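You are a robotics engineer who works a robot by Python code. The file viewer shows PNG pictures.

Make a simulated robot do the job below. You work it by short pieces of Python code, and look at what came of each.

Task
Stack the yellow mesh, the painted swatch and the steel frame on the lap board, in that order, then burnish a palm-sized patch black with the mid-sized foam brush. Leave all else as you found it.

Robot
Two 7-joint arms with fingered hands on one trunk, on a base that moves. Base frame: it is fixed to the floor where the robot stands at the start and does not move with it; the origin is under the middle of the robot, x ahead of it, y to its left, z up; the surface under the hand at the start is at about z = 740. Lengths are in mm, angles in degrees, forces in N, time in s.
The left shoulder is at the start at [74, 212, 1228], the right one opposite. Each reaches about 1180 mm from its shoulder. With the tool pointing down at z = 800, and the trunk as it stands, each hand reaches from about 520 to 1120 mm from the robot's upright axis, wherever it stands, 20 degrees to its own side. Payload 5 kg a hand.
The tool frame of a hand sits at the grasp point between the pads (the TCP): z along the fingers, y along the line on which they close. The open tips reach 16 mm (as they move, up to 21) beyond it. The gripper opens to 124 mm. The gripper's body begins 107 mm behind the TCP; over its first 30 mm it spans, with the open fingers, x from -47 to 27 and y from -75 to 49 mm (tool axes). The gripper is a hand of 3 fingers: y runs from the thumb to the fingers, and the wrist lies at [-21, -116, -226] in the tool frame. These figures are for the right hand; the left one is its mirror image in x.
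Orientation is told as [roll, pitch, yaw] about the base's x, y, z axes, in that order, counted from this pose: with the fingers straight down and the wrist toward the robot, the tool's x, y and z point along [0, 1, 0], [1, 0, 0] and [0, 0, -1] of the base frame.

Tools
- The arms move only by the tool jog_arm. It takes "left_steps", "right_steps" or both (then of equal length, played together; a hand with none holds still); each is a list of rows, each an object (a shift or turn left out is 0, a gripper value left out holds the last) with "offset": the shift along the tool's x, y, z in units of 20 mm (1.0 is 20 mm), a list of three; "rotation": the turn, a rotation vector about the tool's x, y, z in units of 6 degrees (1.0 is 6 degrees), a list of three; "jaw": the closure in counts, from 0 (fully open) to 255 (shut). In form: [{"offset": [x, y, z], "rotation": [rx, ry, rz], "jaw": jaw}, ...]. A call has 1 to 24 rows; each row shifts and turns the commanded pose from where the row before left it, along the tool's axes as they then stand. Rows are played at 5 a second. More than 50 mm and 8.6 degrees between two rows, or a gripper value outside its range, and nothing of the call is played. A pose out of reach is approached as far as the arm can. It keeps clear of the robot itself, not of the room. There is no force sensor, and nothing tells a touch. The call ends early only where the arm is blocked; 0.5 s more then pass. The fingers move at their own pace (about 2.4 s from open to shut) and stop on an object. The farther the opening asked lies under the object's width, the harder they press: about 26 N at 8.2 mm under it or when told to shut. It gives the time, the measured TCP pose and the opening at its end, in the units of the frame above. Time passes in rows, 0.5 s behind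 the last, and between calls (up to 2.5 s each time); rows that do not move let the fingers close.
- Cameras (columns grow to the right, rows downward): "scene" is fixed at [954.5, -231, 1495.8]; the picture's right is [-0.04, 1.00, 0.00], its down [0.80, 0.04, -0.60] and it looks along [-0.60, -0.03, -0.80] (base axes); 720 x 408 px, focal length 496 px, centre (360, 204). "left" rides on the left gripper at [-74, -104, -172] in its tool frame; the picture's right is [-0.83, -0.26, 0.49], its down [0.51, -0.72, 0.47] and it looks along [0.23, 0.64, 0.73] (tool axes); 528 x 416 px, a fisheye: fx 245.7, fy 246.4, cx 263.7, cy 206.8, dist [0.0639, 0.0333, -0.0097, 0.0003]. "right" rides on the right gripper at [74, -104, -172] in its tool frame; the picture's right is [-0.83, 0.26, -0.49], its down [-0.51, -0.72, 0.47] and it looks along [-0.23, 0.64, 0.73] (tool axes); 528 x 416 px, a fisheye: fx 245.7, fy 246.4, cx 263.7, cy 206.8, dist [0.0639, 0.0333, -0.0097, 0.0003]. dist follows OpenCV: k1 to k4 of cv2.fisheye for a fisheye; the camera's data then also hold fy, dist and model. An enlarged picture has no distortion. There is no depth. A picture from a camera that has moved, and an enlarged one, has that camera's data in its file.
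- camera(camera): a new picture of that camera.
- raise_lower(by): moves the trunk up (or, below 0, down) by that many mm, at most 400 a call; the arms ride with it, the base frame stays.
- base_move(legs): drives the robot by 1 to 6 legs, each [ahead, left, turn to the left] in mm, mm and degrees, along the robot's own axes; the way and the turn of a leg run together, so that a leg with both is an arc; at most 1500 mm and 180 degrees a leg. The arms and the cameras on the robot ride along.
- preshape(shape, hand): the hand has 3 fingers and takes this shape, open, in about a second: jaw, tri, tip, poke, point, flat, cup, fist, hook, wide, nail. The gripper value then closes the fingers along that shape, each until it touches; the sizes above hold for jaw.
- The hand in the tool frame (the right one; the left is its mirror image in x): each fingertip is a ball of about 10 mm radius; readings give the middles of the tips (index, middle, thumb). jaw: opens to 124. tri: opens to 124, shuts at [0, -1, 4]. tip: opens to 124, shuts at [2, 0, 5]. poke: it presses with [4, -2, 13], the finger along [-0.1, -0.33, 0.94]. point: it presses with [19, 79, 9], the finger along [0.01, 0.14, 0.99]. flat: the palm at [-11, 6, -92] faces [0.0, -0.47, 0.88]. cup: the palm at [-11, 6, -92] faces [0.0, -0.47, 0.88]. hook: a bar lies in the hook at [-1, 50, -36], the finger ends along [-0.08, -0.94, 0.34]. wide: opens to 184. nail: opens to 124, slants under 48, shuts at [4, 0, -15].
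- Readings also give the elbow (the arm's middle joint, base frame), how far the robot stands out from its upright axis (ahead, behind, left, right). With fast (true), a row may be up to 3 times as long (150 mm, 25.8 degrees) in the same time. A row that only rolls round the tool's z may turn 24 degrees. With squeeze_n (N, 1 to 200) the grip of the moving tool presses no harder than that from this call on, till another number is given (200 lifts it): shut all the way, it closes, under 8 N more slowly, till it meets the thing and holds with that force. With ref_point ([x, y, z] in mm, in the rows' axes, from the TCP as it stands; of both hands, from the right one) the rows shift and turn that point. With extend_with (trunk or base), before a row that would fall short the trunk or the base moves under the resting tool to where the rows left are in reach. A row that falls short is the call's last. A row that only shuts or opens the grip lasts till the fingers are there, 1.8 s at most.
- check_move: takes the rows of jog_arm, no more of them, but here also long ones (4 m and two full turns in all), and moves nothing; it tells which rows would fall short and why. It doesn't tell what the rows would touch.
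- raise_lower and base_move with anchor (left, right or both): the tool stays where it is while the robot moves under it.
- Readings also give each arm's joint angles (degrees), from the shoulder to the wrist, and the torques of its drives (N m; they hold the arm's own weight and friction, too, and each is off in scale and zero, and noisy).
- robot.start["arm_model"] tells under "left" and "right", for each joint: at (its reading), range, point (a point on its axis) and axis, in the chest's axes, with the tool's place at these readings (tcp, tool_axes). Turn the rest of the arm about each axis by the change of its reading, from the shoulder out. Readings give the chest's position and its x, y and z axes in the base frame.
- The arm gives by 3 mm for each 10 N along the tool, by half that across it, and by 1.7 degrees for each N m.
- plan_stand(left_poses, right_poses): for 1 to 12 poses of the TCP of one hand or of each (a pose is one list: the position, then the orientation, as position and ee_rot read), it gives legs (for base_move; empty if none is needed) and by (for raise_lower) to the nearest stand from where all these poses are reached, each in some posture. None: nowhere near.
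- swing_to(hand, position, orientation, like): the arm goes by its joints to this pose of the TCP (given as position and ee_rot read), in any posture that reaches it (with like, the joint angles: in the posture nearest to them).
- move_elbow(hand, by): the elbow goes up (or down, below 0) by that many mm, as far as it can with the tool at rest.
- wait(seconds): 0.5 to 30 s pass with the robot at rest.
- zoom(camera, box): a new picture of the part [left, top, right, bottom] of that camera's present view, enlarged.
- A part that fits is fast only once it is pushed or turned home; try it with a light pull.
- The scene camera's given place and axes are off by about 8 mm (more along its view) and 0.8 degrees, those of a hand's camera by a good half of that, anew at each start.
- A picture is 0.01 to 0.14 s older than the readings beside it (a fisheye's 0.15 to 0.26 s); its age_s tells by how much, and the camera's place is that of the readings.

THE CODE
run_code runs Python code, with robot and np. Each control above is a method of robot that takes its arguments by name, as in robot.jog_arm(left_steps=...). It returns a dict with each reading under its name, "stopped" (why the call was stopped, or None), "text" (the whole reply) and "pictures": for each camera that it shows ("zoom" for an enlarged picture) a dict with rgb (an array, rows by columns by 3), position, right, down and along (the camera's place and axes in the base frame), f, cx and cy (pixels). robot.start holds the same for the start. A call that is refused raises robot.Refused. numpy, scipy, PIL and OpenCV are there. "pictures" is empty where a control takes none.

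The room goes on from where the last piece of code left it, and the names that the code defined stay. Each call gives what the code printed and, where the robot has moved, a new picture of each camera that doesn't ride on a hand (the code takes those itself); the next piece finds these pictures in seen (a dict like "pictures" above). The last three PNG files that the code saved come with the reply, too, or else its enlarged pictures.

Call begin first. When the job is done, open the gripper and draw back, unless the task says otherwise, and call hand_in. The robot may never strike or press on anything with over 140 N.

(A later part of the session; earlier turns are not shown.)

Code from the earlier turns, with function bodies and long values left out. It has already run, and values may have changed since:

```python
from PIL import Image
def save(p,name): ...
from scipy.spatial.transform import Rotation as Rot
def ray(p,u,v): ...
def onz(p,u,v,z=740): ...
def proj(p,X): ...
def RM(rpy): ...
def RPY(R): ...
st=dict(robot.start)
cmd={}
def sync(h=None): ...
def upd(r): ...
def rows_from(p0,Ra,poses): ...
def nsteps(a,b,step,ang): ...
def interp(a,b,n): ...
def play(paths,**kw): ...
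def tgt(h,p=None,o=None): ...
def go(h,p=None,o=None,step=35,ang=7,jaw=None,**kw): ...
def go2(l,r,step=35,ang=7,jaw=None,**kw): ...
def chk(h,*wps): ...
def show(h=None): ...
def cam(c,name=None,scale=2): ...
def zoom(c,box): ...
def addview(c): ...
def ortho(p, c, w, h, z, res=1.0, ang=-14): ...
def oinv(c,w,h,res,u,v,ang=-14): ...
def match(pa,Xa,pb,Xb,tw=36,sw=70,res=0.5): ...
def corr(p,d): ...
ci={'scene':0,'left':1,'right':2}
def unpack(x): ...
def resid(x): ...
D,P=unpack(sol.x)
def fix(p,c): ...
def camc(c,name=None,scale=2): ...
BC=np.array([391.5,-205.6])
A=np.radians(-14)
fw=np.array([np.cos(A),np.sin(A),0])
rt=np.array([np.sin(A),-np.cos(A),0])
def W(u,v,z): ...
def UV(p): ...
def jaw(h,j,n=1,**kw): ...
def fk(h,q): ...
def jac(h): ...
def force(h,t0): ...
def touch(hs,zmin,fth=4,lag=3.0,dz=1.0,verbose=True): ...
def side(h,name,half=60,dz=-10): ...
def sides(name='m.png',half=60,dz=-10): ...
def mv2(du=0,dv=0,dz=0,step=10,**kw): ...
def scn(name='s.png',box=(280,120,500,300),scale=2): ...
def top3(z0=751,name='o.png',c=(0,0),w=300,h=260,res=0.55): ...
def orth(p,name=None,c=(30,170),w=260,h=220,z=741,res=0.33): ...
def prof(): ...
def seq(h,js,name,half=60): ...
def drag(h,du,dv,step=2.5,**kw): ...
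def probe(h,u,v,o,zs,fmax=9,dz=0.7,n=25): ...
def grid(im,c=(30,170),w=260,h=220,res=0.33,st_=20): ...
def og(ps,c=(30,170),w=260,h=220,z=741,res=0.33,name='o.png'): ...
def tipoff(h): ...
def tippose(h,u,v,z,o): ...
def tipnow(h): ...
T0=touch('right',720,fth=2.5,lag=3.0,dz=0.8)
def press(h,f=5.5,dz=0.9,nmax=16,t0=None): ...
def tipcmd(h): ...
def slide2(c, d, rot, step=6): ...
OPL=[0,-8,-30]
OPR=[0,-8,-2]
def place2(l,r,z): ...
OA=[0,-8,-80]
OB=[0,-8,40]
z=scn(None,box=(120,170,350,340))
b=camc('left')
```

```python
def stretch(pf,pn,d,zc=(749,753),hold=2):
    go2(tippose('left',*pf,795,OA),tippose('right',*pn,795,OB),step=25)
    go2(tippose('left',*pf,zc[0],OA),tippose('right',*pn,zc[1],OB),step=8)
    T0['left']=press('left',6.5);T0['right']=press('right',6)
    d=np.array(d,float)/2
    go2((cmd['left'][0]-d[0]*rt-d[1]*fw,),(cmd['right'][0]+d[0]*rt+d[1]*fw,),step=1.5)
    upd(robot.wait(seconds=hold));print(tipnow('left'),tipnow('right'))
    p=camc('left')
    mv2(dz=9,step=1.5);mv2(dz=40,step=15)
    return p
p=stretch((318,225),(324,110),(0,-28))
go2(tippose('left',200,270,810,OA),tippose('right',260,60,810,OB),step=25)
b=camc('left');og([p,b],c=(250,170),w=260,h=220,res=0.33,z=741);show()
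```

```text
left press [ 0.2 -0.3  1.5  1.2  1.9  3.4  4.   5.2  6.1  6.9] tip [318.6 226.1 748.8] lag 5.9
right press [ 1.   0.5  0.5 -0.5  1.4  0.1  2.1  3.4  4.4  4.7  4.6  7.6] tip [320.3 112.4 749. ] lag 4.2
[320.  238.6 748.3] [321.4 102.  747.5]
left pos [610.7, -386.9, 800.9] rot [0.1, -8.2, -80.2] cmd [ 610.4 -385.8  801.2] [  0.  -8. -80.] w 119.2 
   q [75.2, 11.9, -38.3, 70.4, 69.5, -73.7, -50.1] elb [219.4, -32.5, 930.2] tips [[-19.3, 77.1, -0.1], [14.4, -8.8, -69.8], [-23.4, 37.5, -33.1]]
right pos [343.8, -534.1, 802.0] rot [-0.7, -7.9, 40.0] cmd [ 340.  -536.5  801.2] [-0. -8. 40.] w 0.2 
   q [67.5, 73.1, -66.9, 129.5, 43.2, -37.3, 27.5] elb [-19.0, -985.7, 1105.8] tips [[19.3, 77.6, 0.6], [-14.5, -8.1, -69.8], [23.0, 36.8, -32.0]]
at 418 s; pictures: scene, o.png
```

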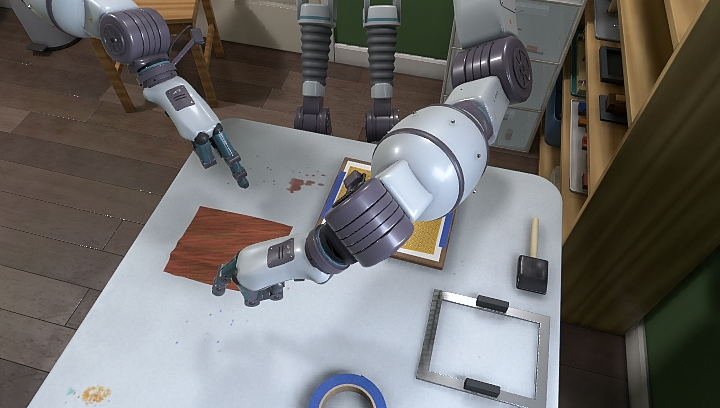

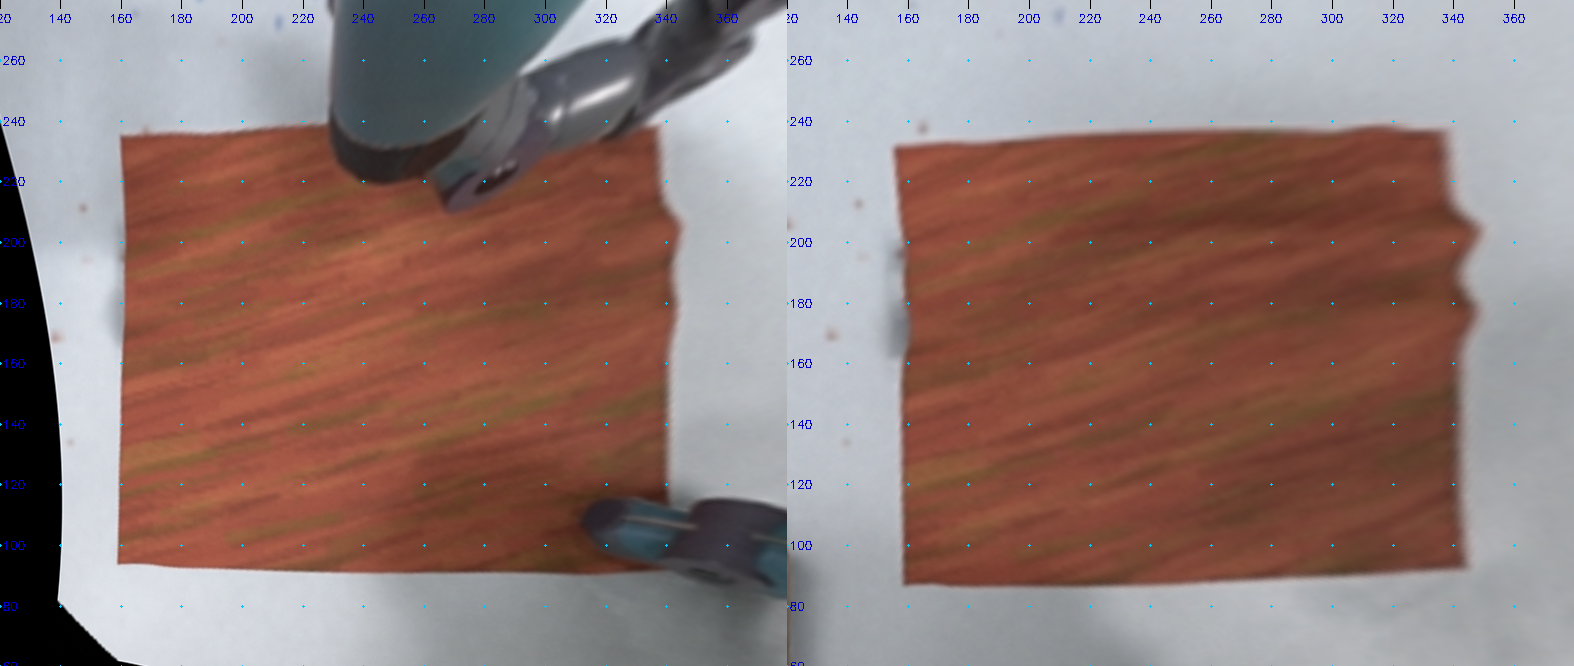

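```python
go('right',W(330,100,860),[0,-8,-2]);go('left',W(130,120,860),[0,-8,-30]);show()
upd(robot.move_elbow(hand='right',by=-100))
r=upd(robot.base_move(legs=[[-200,-125,0]]));sync();print(st['robot x, y, heading'],st['stands out']);show()
a=camc('left','l.png');b=camc('right','r.png')
z=fix(cam('scene'),'scene')
og([z,a,b],c=(240,-60),w=420,h=360,res=0.78,z=740)
```

```text
left pos [478.2, -362.2, 860.2] rot [0.0, -8.4, -30.0] cmd [ 476.5 -360.8  860. ] [  0.  -8. -30.] w 119.2 
   q [57.1, 17.1, -36.3, 115.3, 22.5, -81.7, 17.0] elb [105.2, 11.3, 837.0] tips [[-19.3, 77.1, -0.1], [14.4, -8.8, -69.8], [-23.4, 37.5, -33.1]]
right pos [412.0, -547.4, 859.8] rot [-0.3, -8.1, -2.0] cmd [ 408.7 -550.   860. ] [-0. -8. -2.] w 0.2 
   q [67.7, 61.7, -57.1, 132.3, 23.5, -76.5, 68.5] elb [38.8, -940.2, 1046.7] tips [[19.3, 77.6, 0.6], [-14.5, -8.1, -69.8], [23.0, 36.8, -32.0]]
[-416.8, -448.4, -0.0] [766.0, 263.0, 418.0, 668.0]
left pos [280.5, -489.5, 861.0] rot [0.2, -8.2, -30.5] cmd [ 280.5 -489.5  861. ] [  0.2  -8.2 -30.5] w 119.2 
   q [57.2, 17.1, -36.4, 115.3, 22.6, -82.0, 16.8] elb [-87.9, -117.5, 839.0] tips [[-19.3, 77.1, -0.1], [14.4, -8.8, -69.8], [-23.4, 37.5, -33.1]]
right pos [214.5, -675.6, 860.2] rot [-0.4, -8.1, -2.0] cmd [ 214.5 -675.6  860.2] [-0.4 -8.1 -2. ] w 0.2 
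   q [49.4, 51.8, -34.1, 132.4, 20.9, -82.2, 54.4] elb [-195.4, -1026.1, 946.1] tips [[19.3, 77.6, 0.6], [-14.5, -8.1, -69.8], [23.0, 36.8, -32.0]]
at 426 s; pictures: scene, l.png, r.png, o.png
```

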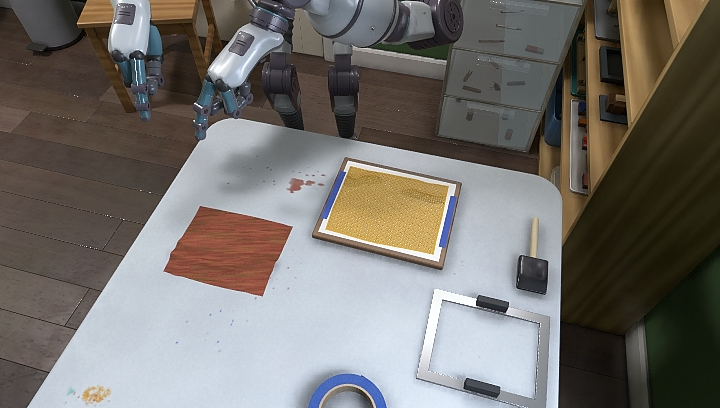

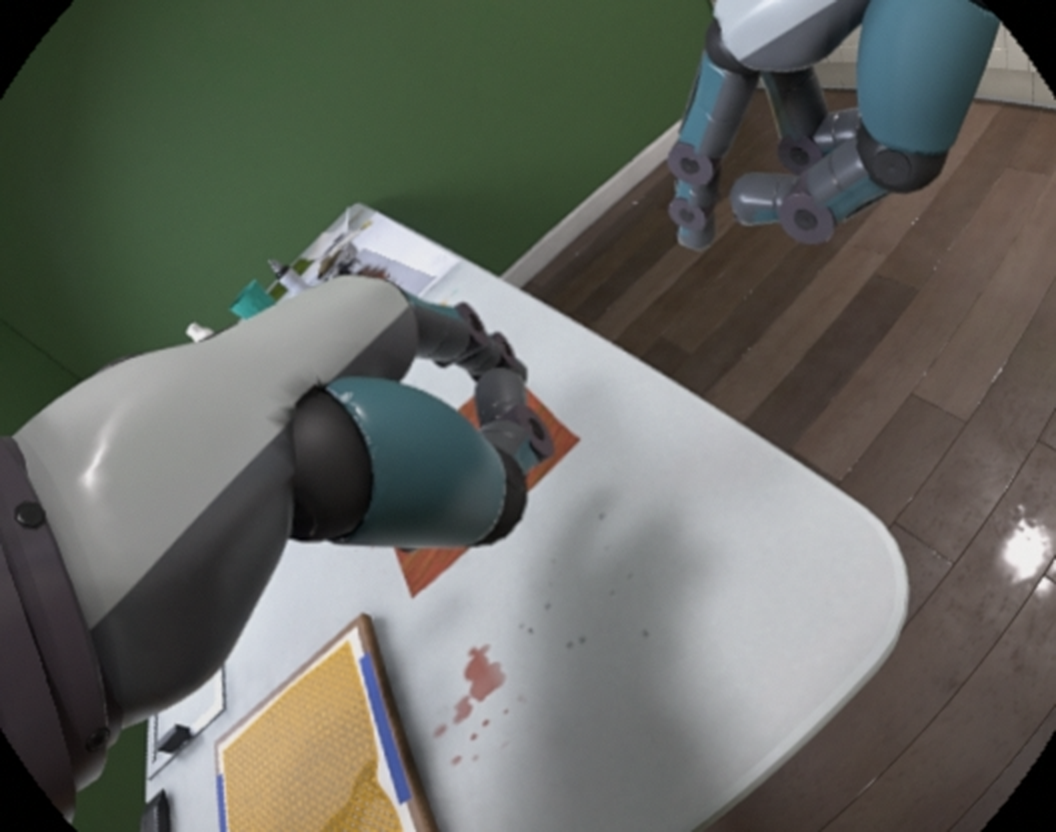

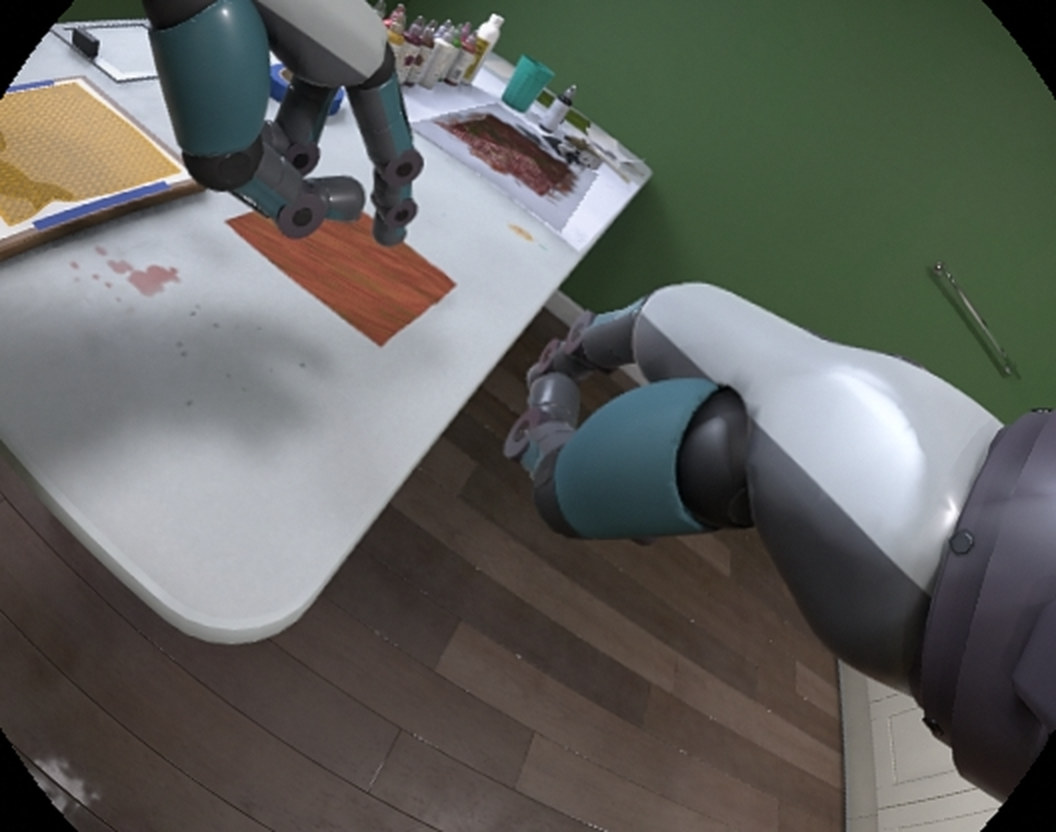

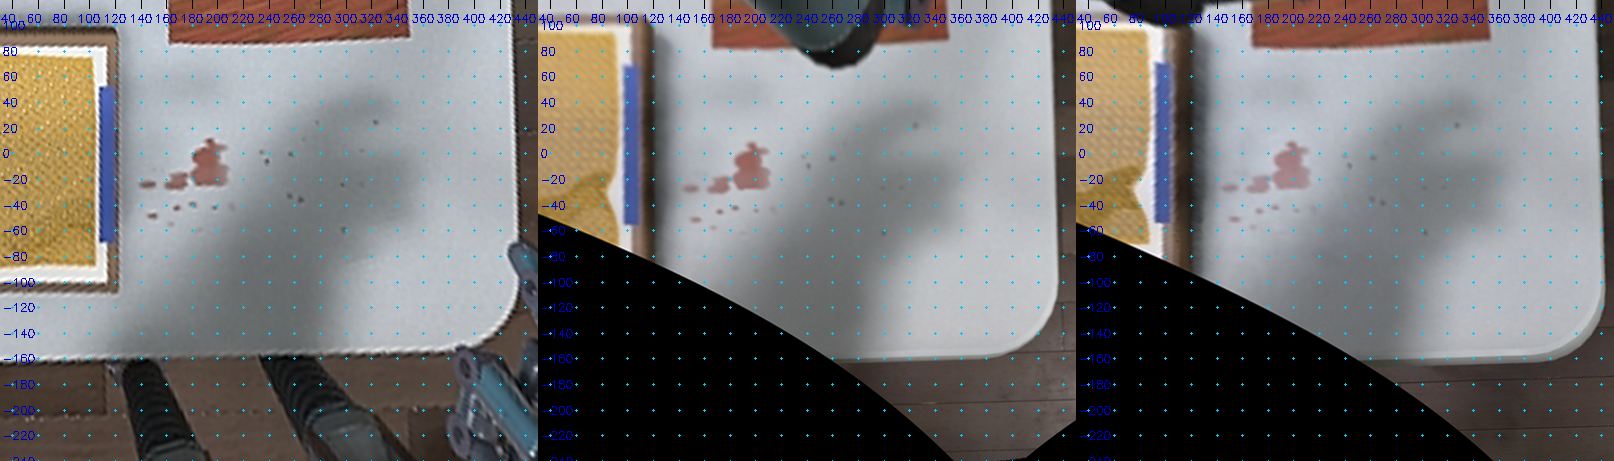

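```python
BC0=BC.copy();A0=A
Tw=dict(R=np.eye(3),t=np.zeros(3))   # first-stand frame -> present reported frame
def fix(p,c):
    q=corr(p,D[ci[c]])
    if c=='scene':
        q['position']=Tw['R']@q['position']+Tw['t']
        for k in('right','down','along'): q[k]=Tw['R']@q[k]
    return q
def shift_frame(du,dv,dth=0,c=(0,0)):
    global BC,A,fw,rt
    Q=Rot.from_euler('z',dth,degrees=True).as_matrix();c0=W(*c,0);t=c0-Q@c0+du*rt+dv*fw
    Tw['R']=Q@Tw['R'];Tw['t']=Q@Tw['t']+t
    BC=(Q@np.array([*BC,0])+t)[:2];A=A+np.radians(dth)
    fw=np.array([np.cos(A),np.sin(A),0]);rt=np.array([np.sin(A),-np.cos(A),0])
def offs(ps,feats,z=None):
    z=z or fix(cam('scene'),'scene');out=[]
    for p in ps:
        for f in feats:
            X=W(*f);uv=proj(p,X)[0]
            if not(15<uv[0]<513 and 15<uv[1]<401): continue
            s,uv=match(z,X,p,X)
            if s>0.9:
                d=UV(onz(p,*uv,f[2]))-np.array(f);out.append((*f[:2],*d[:2]));print(f,round(s,2),d[:2])
    return np.array(out)
go2((W(-40,-20,860),[0,0,-40]),(W(230,0,860),[0,0,25]),step=30)
upd(robot.wait(seconds=0.5));a=camc('left');b=camc('right');show()
FE=[(192,-10,740),(162,-23,740),(105,60,751),(105,-60,751),(-107,59,751),(-107,-61,751),(160,86,741)]
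o=offs([a,b],FE)
og([a,b],c=(30,0),w=330,h=240,res=0.42,z=752)
c=proj(b,W(40,-30,752))[0];z=zoom('right',[c[0]-90,c[1]-90,c[0]+90,c[1]+90]);Image.fromarray(z['rgb']).resize((1056,1056),Image.LANCZOS).save('z.png')
```

```text
left pos [381.6, -160.1, 860.1] rot [0.0, -0.2, -40.1] cmd [ 381.8 -161.9  860. ] [  0.   0. -40.] w 119.2 
   q [63.3, 38.1, -21.0, 93.3, 59.8, -78.0, -18.7] elb [-90.6, 48.8, 932.7] tips [[-19.3, 77.1, -0.1], [14.4, -8.8, -69.8], [-23.4, 37.5, -33.1]]
right pos [336.2, -427.8, 860.5] rot [-0.1, -0.1, 24.8] cmd [ 335.9 -428.8  860. ] [ 0.  0. 25.] w 0.2 
   q [72.8, 23.6, -48.7, 104.8, 32.4, -82.2, 29.9] elb [-5.4, -824.7, 925.4] tips [[19.3, 77.6, 0.6], [-14.5, -8.1, -69.8], [23.0, 36.8, -32.0]]
(192, -10, 740) 0.99 [-0.1 -0.7]
(162, -23, 740) 0.99 [-0.2 -1. ]
(105, 60, 751) 0.97 [0.4 2. ]
(105, -60, 751) 0.95 [0.5 2.2]
(-107, 59, 751) 0.95 [ 0.6 -1.3]
(-107, -61, 751) 0.96 [ 0.6 -1. ]
(160, 86, 741) 0.99 [-0.4 -2.5]
(192, -10, 740) 0.99 [2.2 0.7]
(162, -23, 740) 0.99 [2.3 0.5]
(160, 86, 741) 0.98 [ 2.8 -2.5]
at 429 s; pictures: scene, o.png, z.png
```

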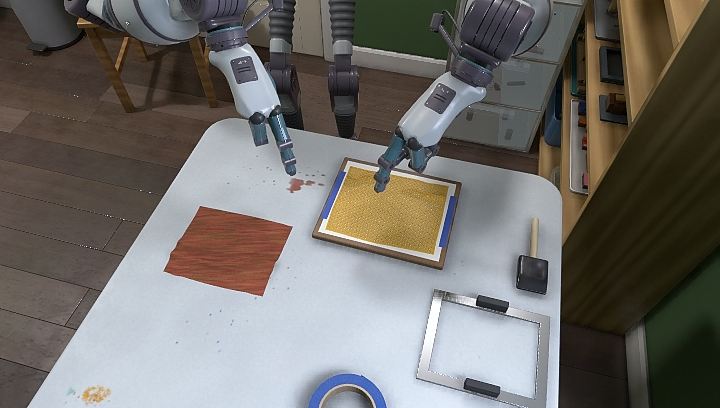

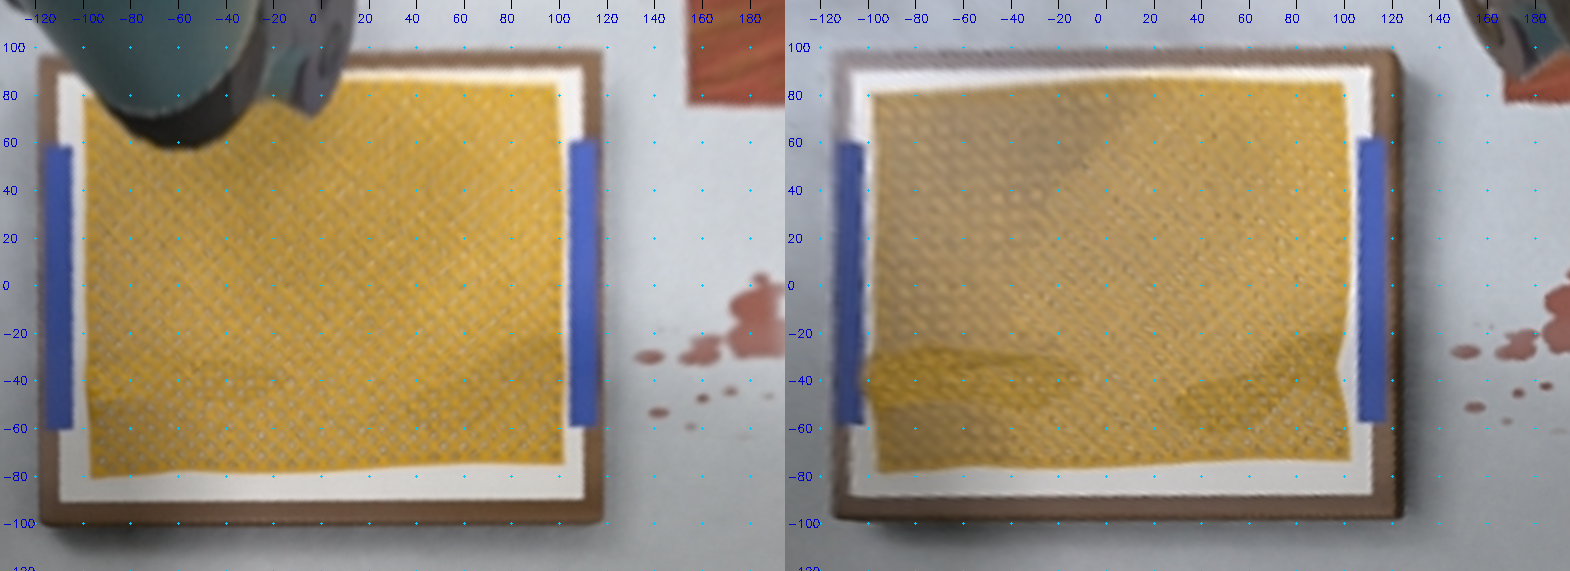

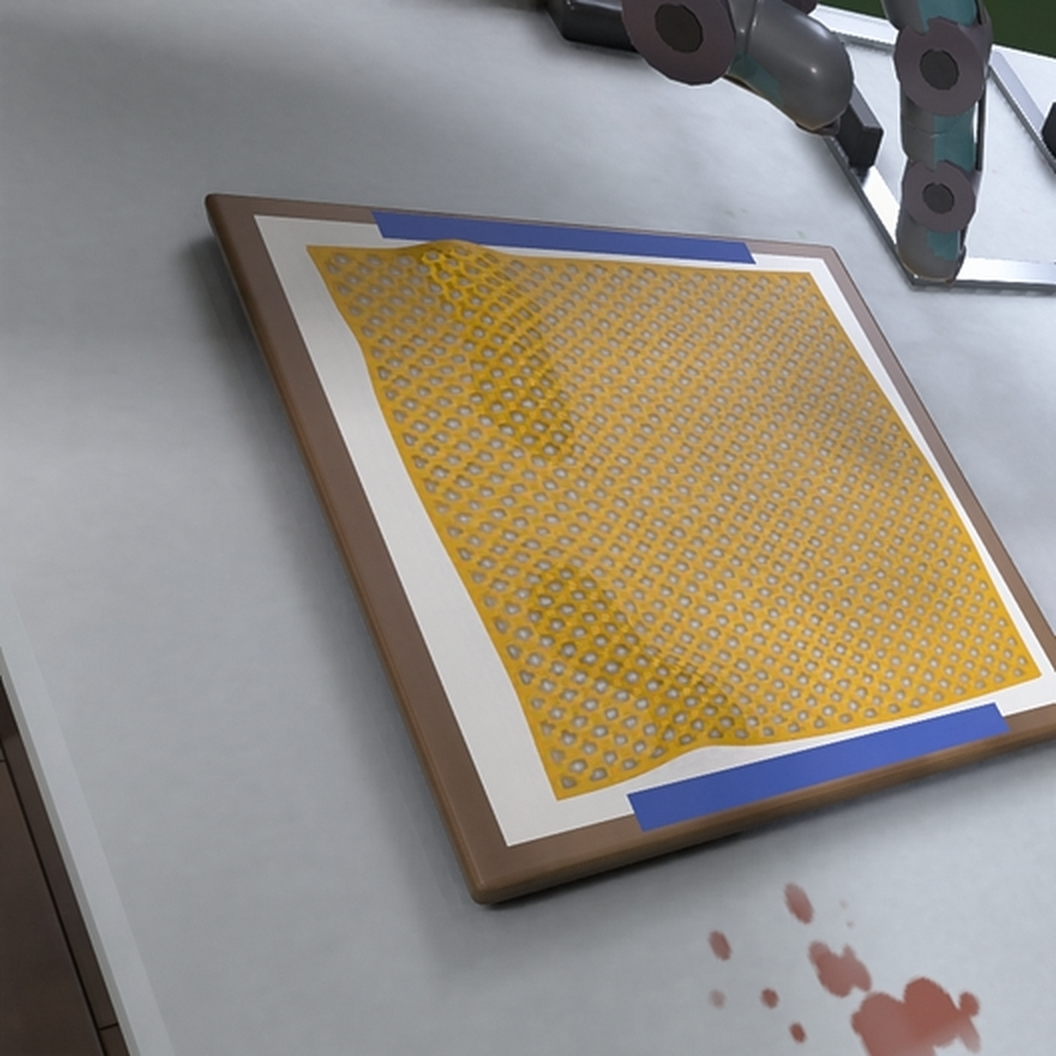

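```python
OPL=[0,-8,-30];OPR=[0,-8,-2]
place2((-86,-42),(89,-39),768)
T0['left']=press('left',8,nmax=22);T0['right']=press('right',8,nmax=22)
upd(robot.wait(seconds=4))
mv2(dz=14,step=3);mv2(dz=40,step=15)
go2((W(-40,-20,860),[0,0,-40]),(W(230,0,860),[0,0,25]),step=30)
upd(robot.wait(seconds=0.5));b=camc('right')
c=proj(b,W(40,-30,752))[0];z=zoom('right',[c[0]-90,c[1]-90,c[0]+90,c[1]+90]);Image.fromarray(z['rgb']).resize((1056,1056),Image.LANCZOS).save('z.png')
```

```text
left press [-1.4 -0.6 -0.7 -0.4 -0.6  0.   1.4  2.3  2.   5.   4.3  5.2  5.4  5.4  8.8 10. ] tip [-85.1 -41.  764.6] lag 6.2
right press [-0.7 -0.3 -0.5  1.4  1.   0.1  0.5  1.4  1.9  3.2  4.9  5.3  8.4  8.   9.7] tip [ 87.8 -37.8 764.5] lag 6.6
at 459 s; pictures: scene, z.png
```

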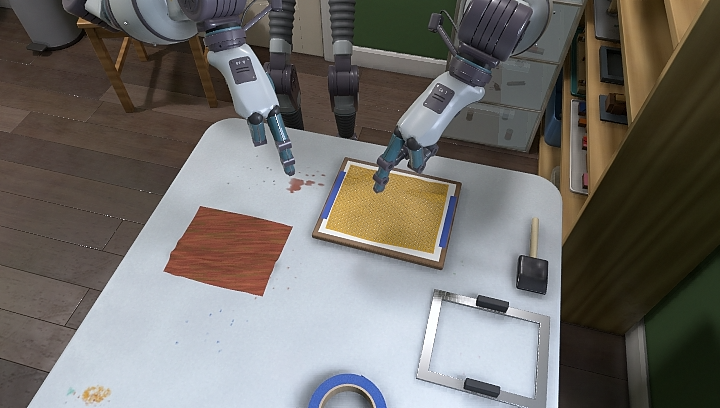

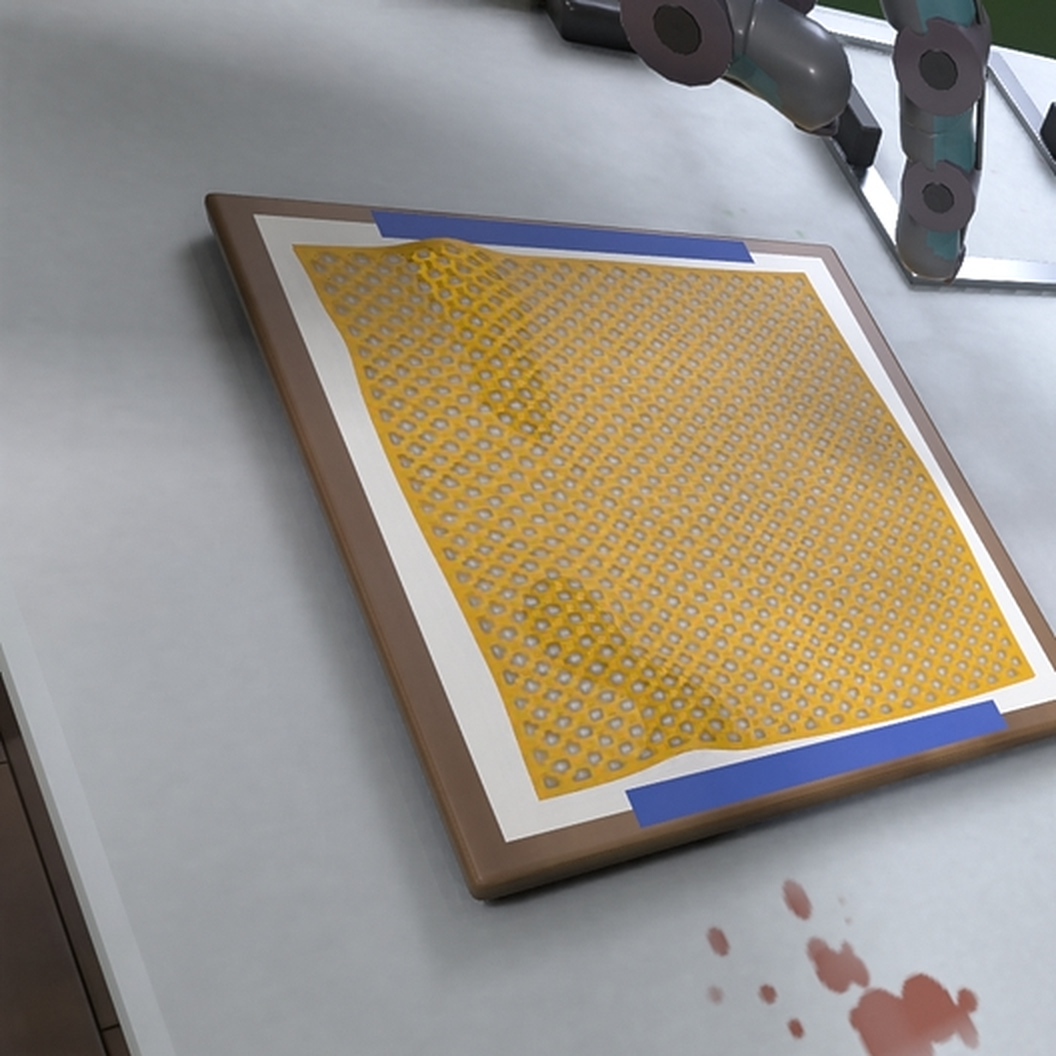

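```python
def chk2(L,R):
    return robot.check_move(left_steps=rows_from(*cmd['left'],[tgt('left',*w) for w in L]),right_steps=rows_from(*cmd['right'],[tgt('right',*w) for w in R]))['text']
go2(tippose('left',192,140,800,OPL),tippose('right',310,143,800,OPR),step=30)
print(chk2([tippose('left',192,140,745,OPL),tippose('left',197,-126,745,OPL)],[tippose('right',310,143,745,OPR),tippose('right',315,-123,745,OPR)]))
for th in (60,75,90):
    print(th,chk2([(W(180,-200,860),[0,-30,-27]),(W(180,-230,800),[0,-th,-27]),(W(180,-170,738),[0,-th,-27])],[(W(330,-200,860),[0,-30,3]),(W(330,-230,800),[0,-th,3]),(W(330,-170,738),[0,-th,3])]))
```

```text
every row is in reach
left fingertips at the last pose, as now bent (base frame): [[222.0, -367.0, 747.0], [156.0, -291.0, 805.0], [181.0, -348.0, 774.0]]
right fingertips at the last pose, as now bent (base frame): [[197.0, -481.0, 748.0], [101.0, -511.0, 805.0], [152.0, -475.0, 773.0]]
60 every row is in reach
left fingertips at the last pose, as now bent (base frame): [[210.0, -374.0, 805.0], [132.0, -298.0, 766.0], [164.0, -356.0, 787.0]]
right fingertips at the last pose, as now bent (base frame): [[186.0, -463.0, 806.0], [84.0, -501.0, 766.0], [137.0, -462.0, 786.0]]
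75 every row is in reach
left fingertips at the last pose, as now bent (base frame): [[193.0, -366.0, 813.0], [128.0, -296.0, 748.0], [153.0, -351.0, 783.0]]
right fingertips at the last pose, as now bent (base frame): [[167.0, -464.0, 814.0], [79.0, -502.0, 749.0], [125.0, -462.0, 782.0]]
90 every row is in reach
left fingertips at the last pose, as now bent (base frame): [[175.0, -357.0, 815.0], [128.0, -296.0, 729.0], [144.0, -346.0, 775.0]]
right fingertips at the last pose, as now bent (base frame): [[147.0, -465.0, 816.0], [79.0, -502.0, 730.0], [115.0, -463.0, 775.0]]
at 461 s; pictures: scene
```

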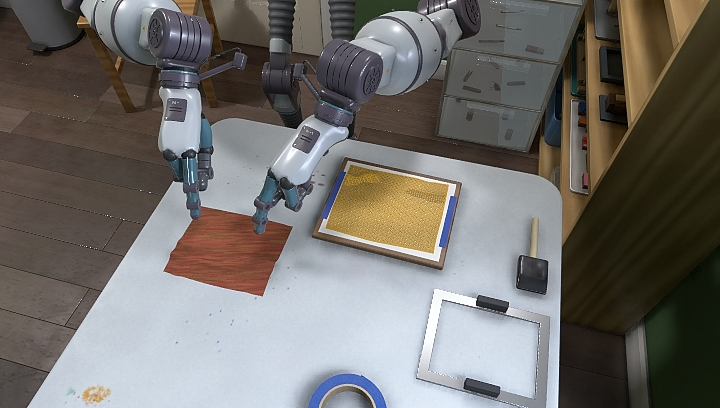

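```python
place2((192,138),(310,141),752)
T0['left']=press('left',6);T0['right']=press('right',6)
zs=[]
for i in range(2):
    slide2((251,162),(2,-110),0,step=7)
    print([round(st[h+'_position'][2]-cmd[h][0][2],1) for h in('left','right')])
    zs.append(fix(cam('scene'),'scene'))
og(zs,c=(255,-30),w=330,h=320,res=0.42,z=741);show()
```

```text
left press [0.1 0.8 0.2 0.8 0.7 0.7 1.  2.2 4.3 4.6 5.3 6.9] tip [191.3 140.  748.6] lag 3.7
right press [ 0.9  0.1  1.1 -0.1 -0.3 -0.4 -1.   2.6  2.8  3.7  5.4  6.6] tip [309.7 141.7 749.9] lag 4.7
{'left': (array([194.3,  29.3, 748.4]), array([13.6, -7. ,  6.5])), 'right': (array([311.8,  33.5, 749.5]), array([11. ,  1.5,  9.2]))}
[np.float64(3.5), np.float64(3.9)]
{'left': (array([195.7, -79.3, 749. ]), array([ 25.9, -14.8,   7.5])), 'right': (array([313.6, -78.8, 749.2]), array([19.4,  2. , 12.7]))}
[np.float64(3.9), np.float64(3.3)]
left pos [210.2, -323.1, 736.3] rot [-0.1, -9.3, -29.7] cmd [ 207.3 -321.   732.4] [  0.  -8. -30.] w 118.8 
   q [34.7, 33.8, -24.6, 120.5, 29.3, -62.4, 8.2] elb [-261.5, 15.3, 830.7] tips [[-18.0, 76.9, -0.2], [14.4, -8.8, -69.8], [-23.4, 37.5, -33.1]]
right pos [161.8, -506.8, 735.7] rot [0.4, -9.7, -2.4] cmd [ 161.2 -507.5  732.4] [ 0. -8. -2.] w 0.0 
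   q [44.0, 33.0, -51.2, 127.0, -6.7, -84.9, 61.0] elb [-203.0, -896.3, 831.6] tips [[19.2, 77.8, -0.3], [-14.5, -8.1, -69.8], [23.0, 36.8, -32.0]]
at 483 s; pictures: scene, o.png
```

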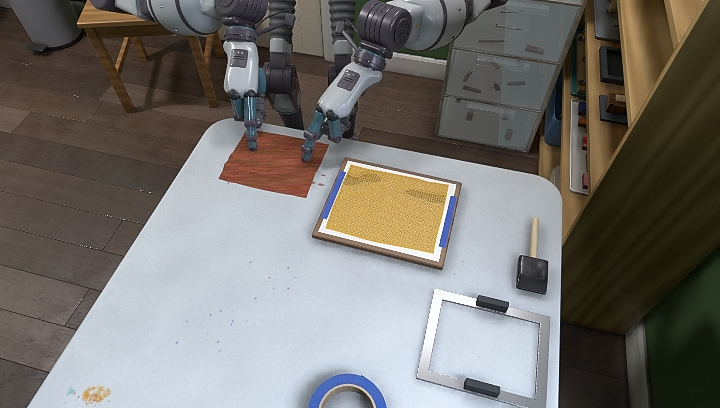

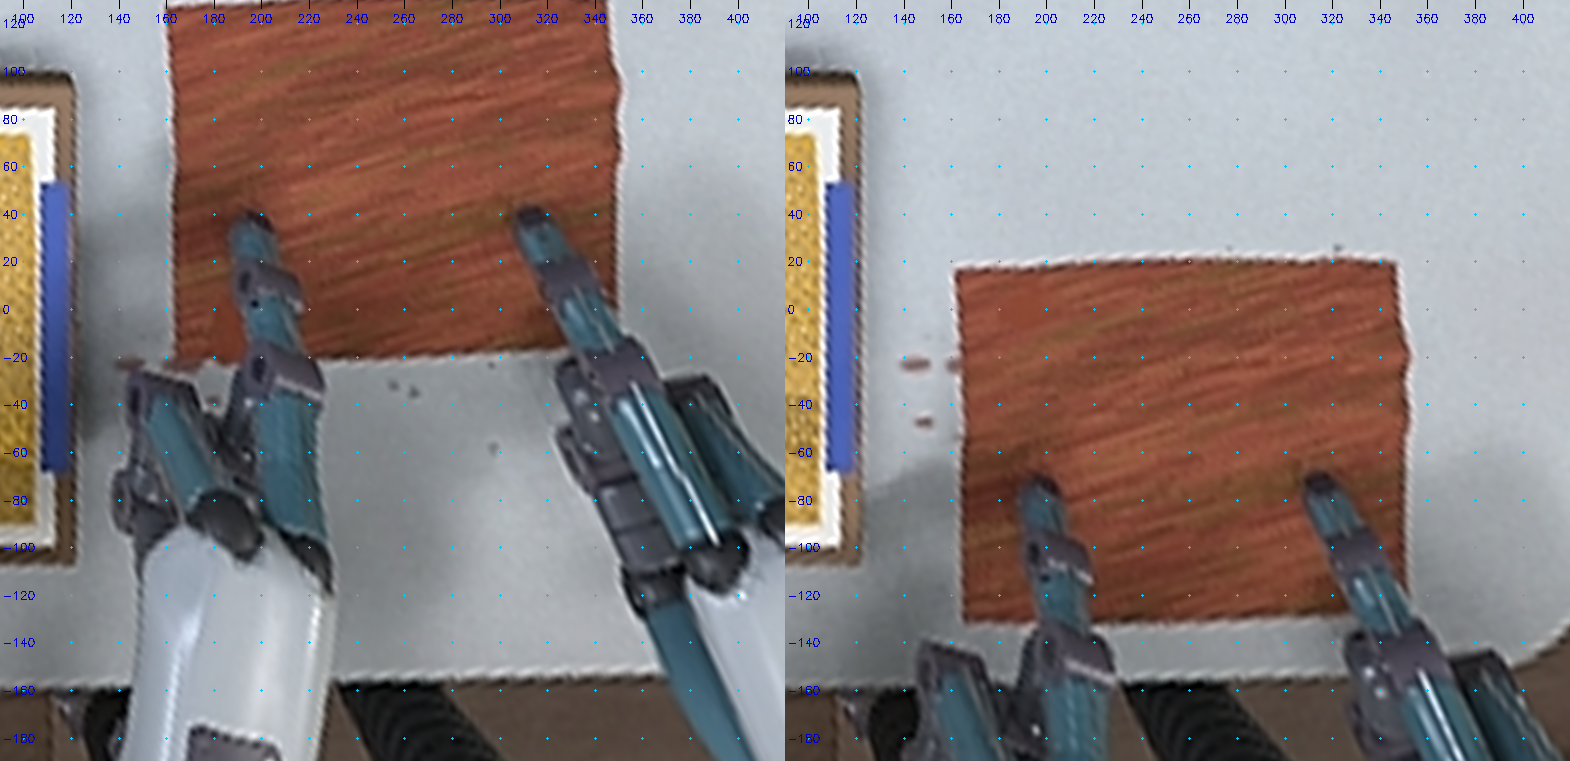

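```python
slide2((251,-60),(0,-51),0,step=5)
mv2(dz=9,step=2);mv2(dz=50,step=15)
upd(robot.preshape(shape='tip',hand='left'));upd(robot.preshape(shape='tip',hand='right'))
jaw(['left','right'],140)
go2((W(160,-215,830),[0,-20,-35]),(W(360,-215,830),[0,-20,10]),step=20)
show()
upd(robot.wait(seconds=0.5));a=camc('left','l.png');b=camc('right','r.png')
z=fix(zoom('scene',[180,90,380,200]),'scene')
og([z,a,b],c=(255,-120),w=260,h=220,res=0.48,z=741)
```

```text
{'left': (array([ 197. , -131.8,  749.1]), array([ 33.9, -18. ,   7.4])), 'right': (array([ 313.3, -128.5,  749.1]), array([24.2,  3.1, 13. ]))}
left pos [145.5, -310.4, 831.1] rot [0.0, -20.1, -34.8] cmd [ 144.2 -308.8  830. ] [ -0. -20. -35.] w 55.6 
   q [24.9, 41.5, -15.3, 135.4, 35.9, -55.1, 7.0] elb [-326.7, 71.3, 861.5] tips [[-0.2, 37.1, 5.2], [12.1, -3.8, -56.6], [-0.6, -39.3, 3.5]]
right pos [95.0, -500.8, 828.1] rot [0.0, -19.9, 9.8] cmd [  95.8 -502.9  830. ] [  0. -20.  10.] w 54.5 
   q [42.4, 40.6, -54.1, 143.4, -11.4, -82.0, 57.2] elb [-223.8, -950.7, 862.3] tips [[0.0, 37.9, 4.6], [-13.2, -3.5, -57.1], [-0.1, -38.7, 3.9]]
at 495 s; pictures: scene, l.png, r.png, o.png
```

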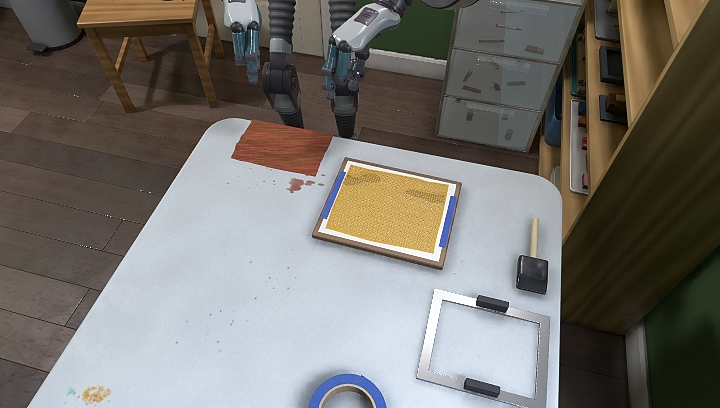

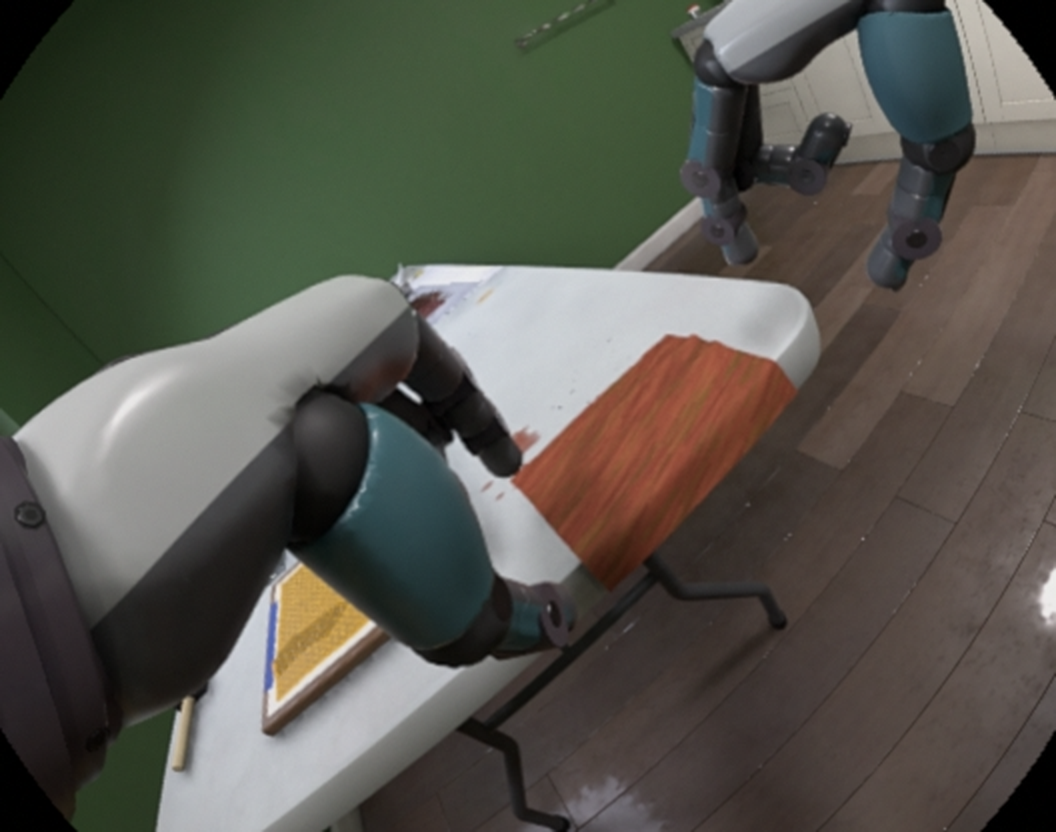

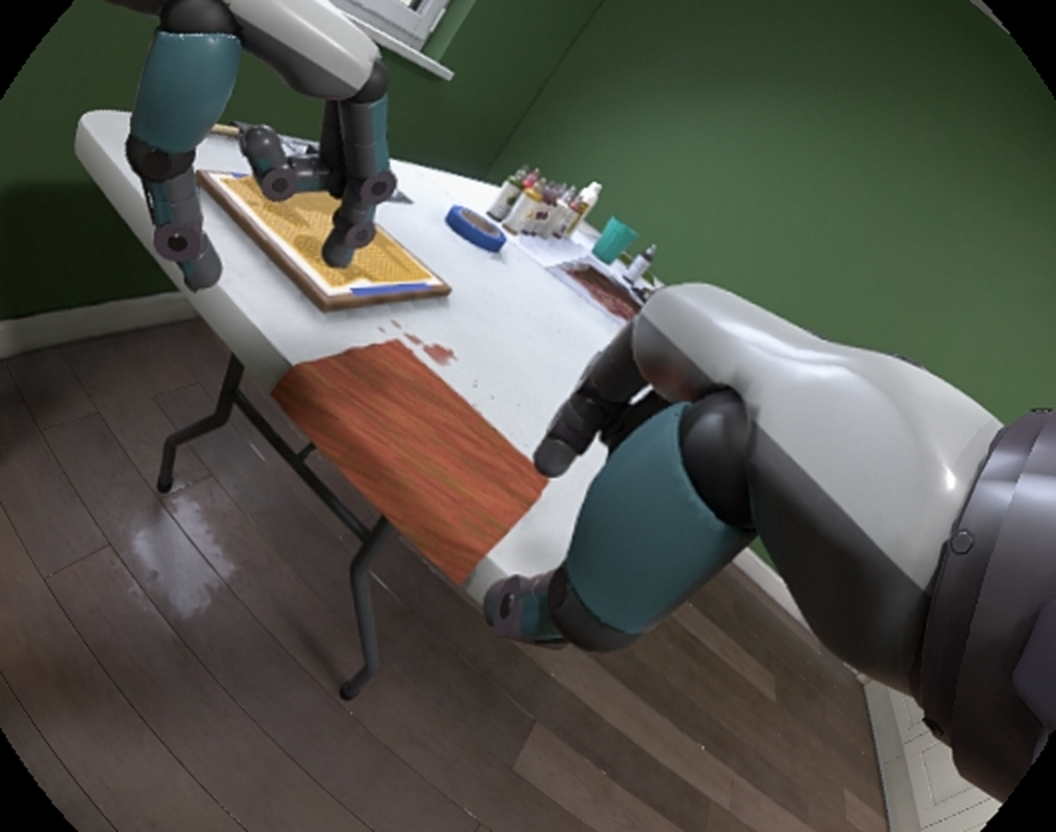

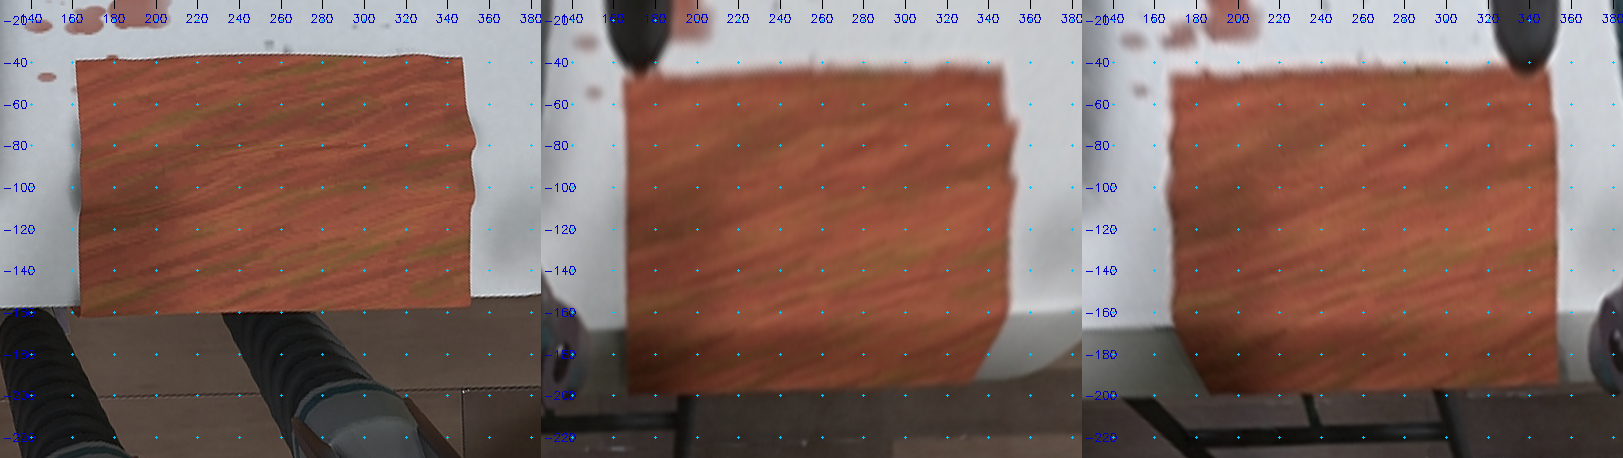

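```python
def tri(obs):
    M=np.zeros((3,3));b_=np.zeros(3)
    for p,u,v in obs:
        d=ray(p,u,v);Q=np.eye(3)-np.outer(d,d);M+=Q;b_+=Q@p['position']
    X=np.linalg.solve(M,b_)
    return X,[round(float(np.linalg.norm(np.cross(X-p['position'],ray(p,u,v)))),1) for p,u,v in obs]
for n,pl,pr in [('NL',(610,592),(272,397)),('NR',(797,391),(458,586)),('FL',(513,481),(398,340)),('FR',(668,336),(548,484))]:
    X,e=tri([(a,pl[0]/2,pl[1]/2),(b,pr[0]/2,pr[1]/2)]);print(n,UV(X),e)
za=fix(zoom('left',[365,150,425,210]),'left');zb=fix(zoom('right',[110,165,170,225]),'right')
Image.fromarray(np.hstack([za['rgb'],zb['rgb']])).resize((1584,792),Image.LANCZOS).save('m.png')
```

```text
NL [ 166.  -171.6  708.2] [0.8, 0.8]
NR [ 354.5 -166.6  709.9] [0.1, 0.1]
FL [165.8 -39.7 734.5] [1.5, 1.5]
FR [351.2 -33.8 731.8] [0.4, 0.4]
at 495 s; pictures: m.png
```

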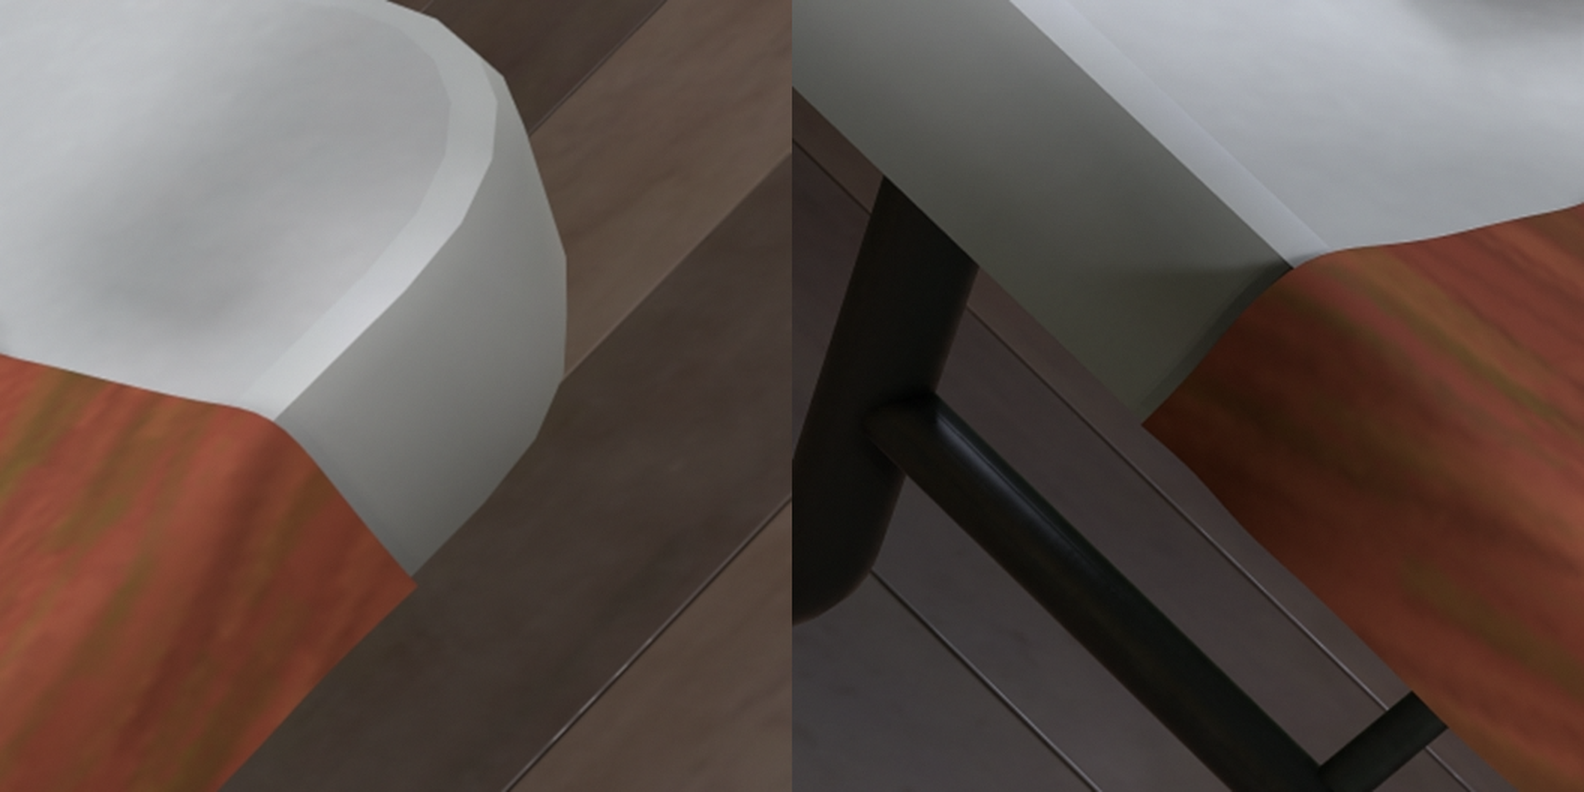

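```python
OEL=[0,-68,-23];OER=[0,-68,-2]
jaw(['left','right'],150)
def thoff(h): return np.array([0,-34.5,5.3])
def thpose(h,u,v,z,o):
    R=RM(o);return (W(u,v,z)-R@thoff(h),R)
def thnow(h,i=2): return UV(np.array(st[h+'_position'])+RM(st[h+'_ee_rot'])@(np.array(st[h+'_fingertips'][i])+[0,0,1.8]))
print(chk2([thpose('left',140,-225,790,OEL),thpose('left',140,-200,720,OEL),thpose('left',185,-172,696,OEL)],[thpose('right',372,-220,790,OER),thpose('right',372,-195,720,OER),thpose('right',335,-168,696,OER)]))
go2(thpose('left',140,-225,790,OEL),thpose('right',372,-220,790,OER),step=20,ang=5)
show()
go2(thpose('left',140,-195,721,OEL),thpose('right',372,-190,721,OER),step=12)
show();print(thnow('left'),thnow('right'),thnow('left',0),thnow('right',0))
upd(robot.wait(seconds=0.5));a=camc('left','l.png');b=camc('right','r.png')
```

```text
every row is in reach
left fingertips at the last pose, as now bent (base frame): [[205.0, -355.0, 760.0], [144.0, -315.0, 747.0], [179.0, -344.0, 695.0]]
right fingertips at the last pose, as now bent (base frame): [[174.0, -490.0, 760.0], [102.0, -501.0, 747.0], [147.0, -489.0, 694.0]]
left pos [148.5, -291.6, 824.9] rot [0.6, -68.0, -23.3] cmd [ 146.7 -290.1  824. ] [ -0. -68. -23.] w 51.6 
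   q [3.0, 29.2, -10.7, 122.5, 23.2, 14.7, -2.7] elb [-488.6, -7.8, 830.3] tips [[-0.3, 34.8, 5.8], [13.4, -3.8, -56.0], [-0.5, -35.8, 3.5]]
right pos [96.0, -513.9, 822.8] rot [0.0, -68.3, -2.1] cmd [  96.  -513.6  824. ] [ -0. -68.  -2.] w 51.0 
   q [27.0, 38.0, -62.6, 125.5, -90.6, -71.0, 95.1] elb [-330.5, -930.6, 831.5] tips [[0.2, 35.0, 5.7], [-13.2, -3.5, -57.1], [-0.2, -36.2, 4.0]]
left pos [177.5, -298.4, 754.3] rot [0.7, -67.9, -23.2] cmd [ 175.8 -297.4  755. ] [ -0. -68. -23.] w 51.6 
   q [8.5, 28.3, -15.9, 111.1, 21.4, 21.6, -1.8] elb [-455.4, -21.8, 816.0] tips [[-0.3, 34.8, 5.8], [13.4, -3.8, -56.0], [-0.5, -35.8, 3.5]]
right pos [127.3, -521.2, 753.5] rot [-0.1, -68.2, -2.2] cmd [ 125.2 -520.9  755. ] [ -0. -68.  -2.] w 51.0 
   q [28.8, 36.5, -62.7, 114.7, -92.6, -70.7, 104.4] elb [-314.4, -920.7, 825.2] tips [[0.2, 35.0, 5.7], [-13.2, -3.5, -57.1], [-0.2, -36.2, 4.0]]
[ 140.9 -193.7  719.1] [ 372.  -187.8  717.7] [ 145.2 -165.3  783.7] [ 365.9 -160.5  783.2]
at 500 s; pictures: scene, l.png, r.png
```

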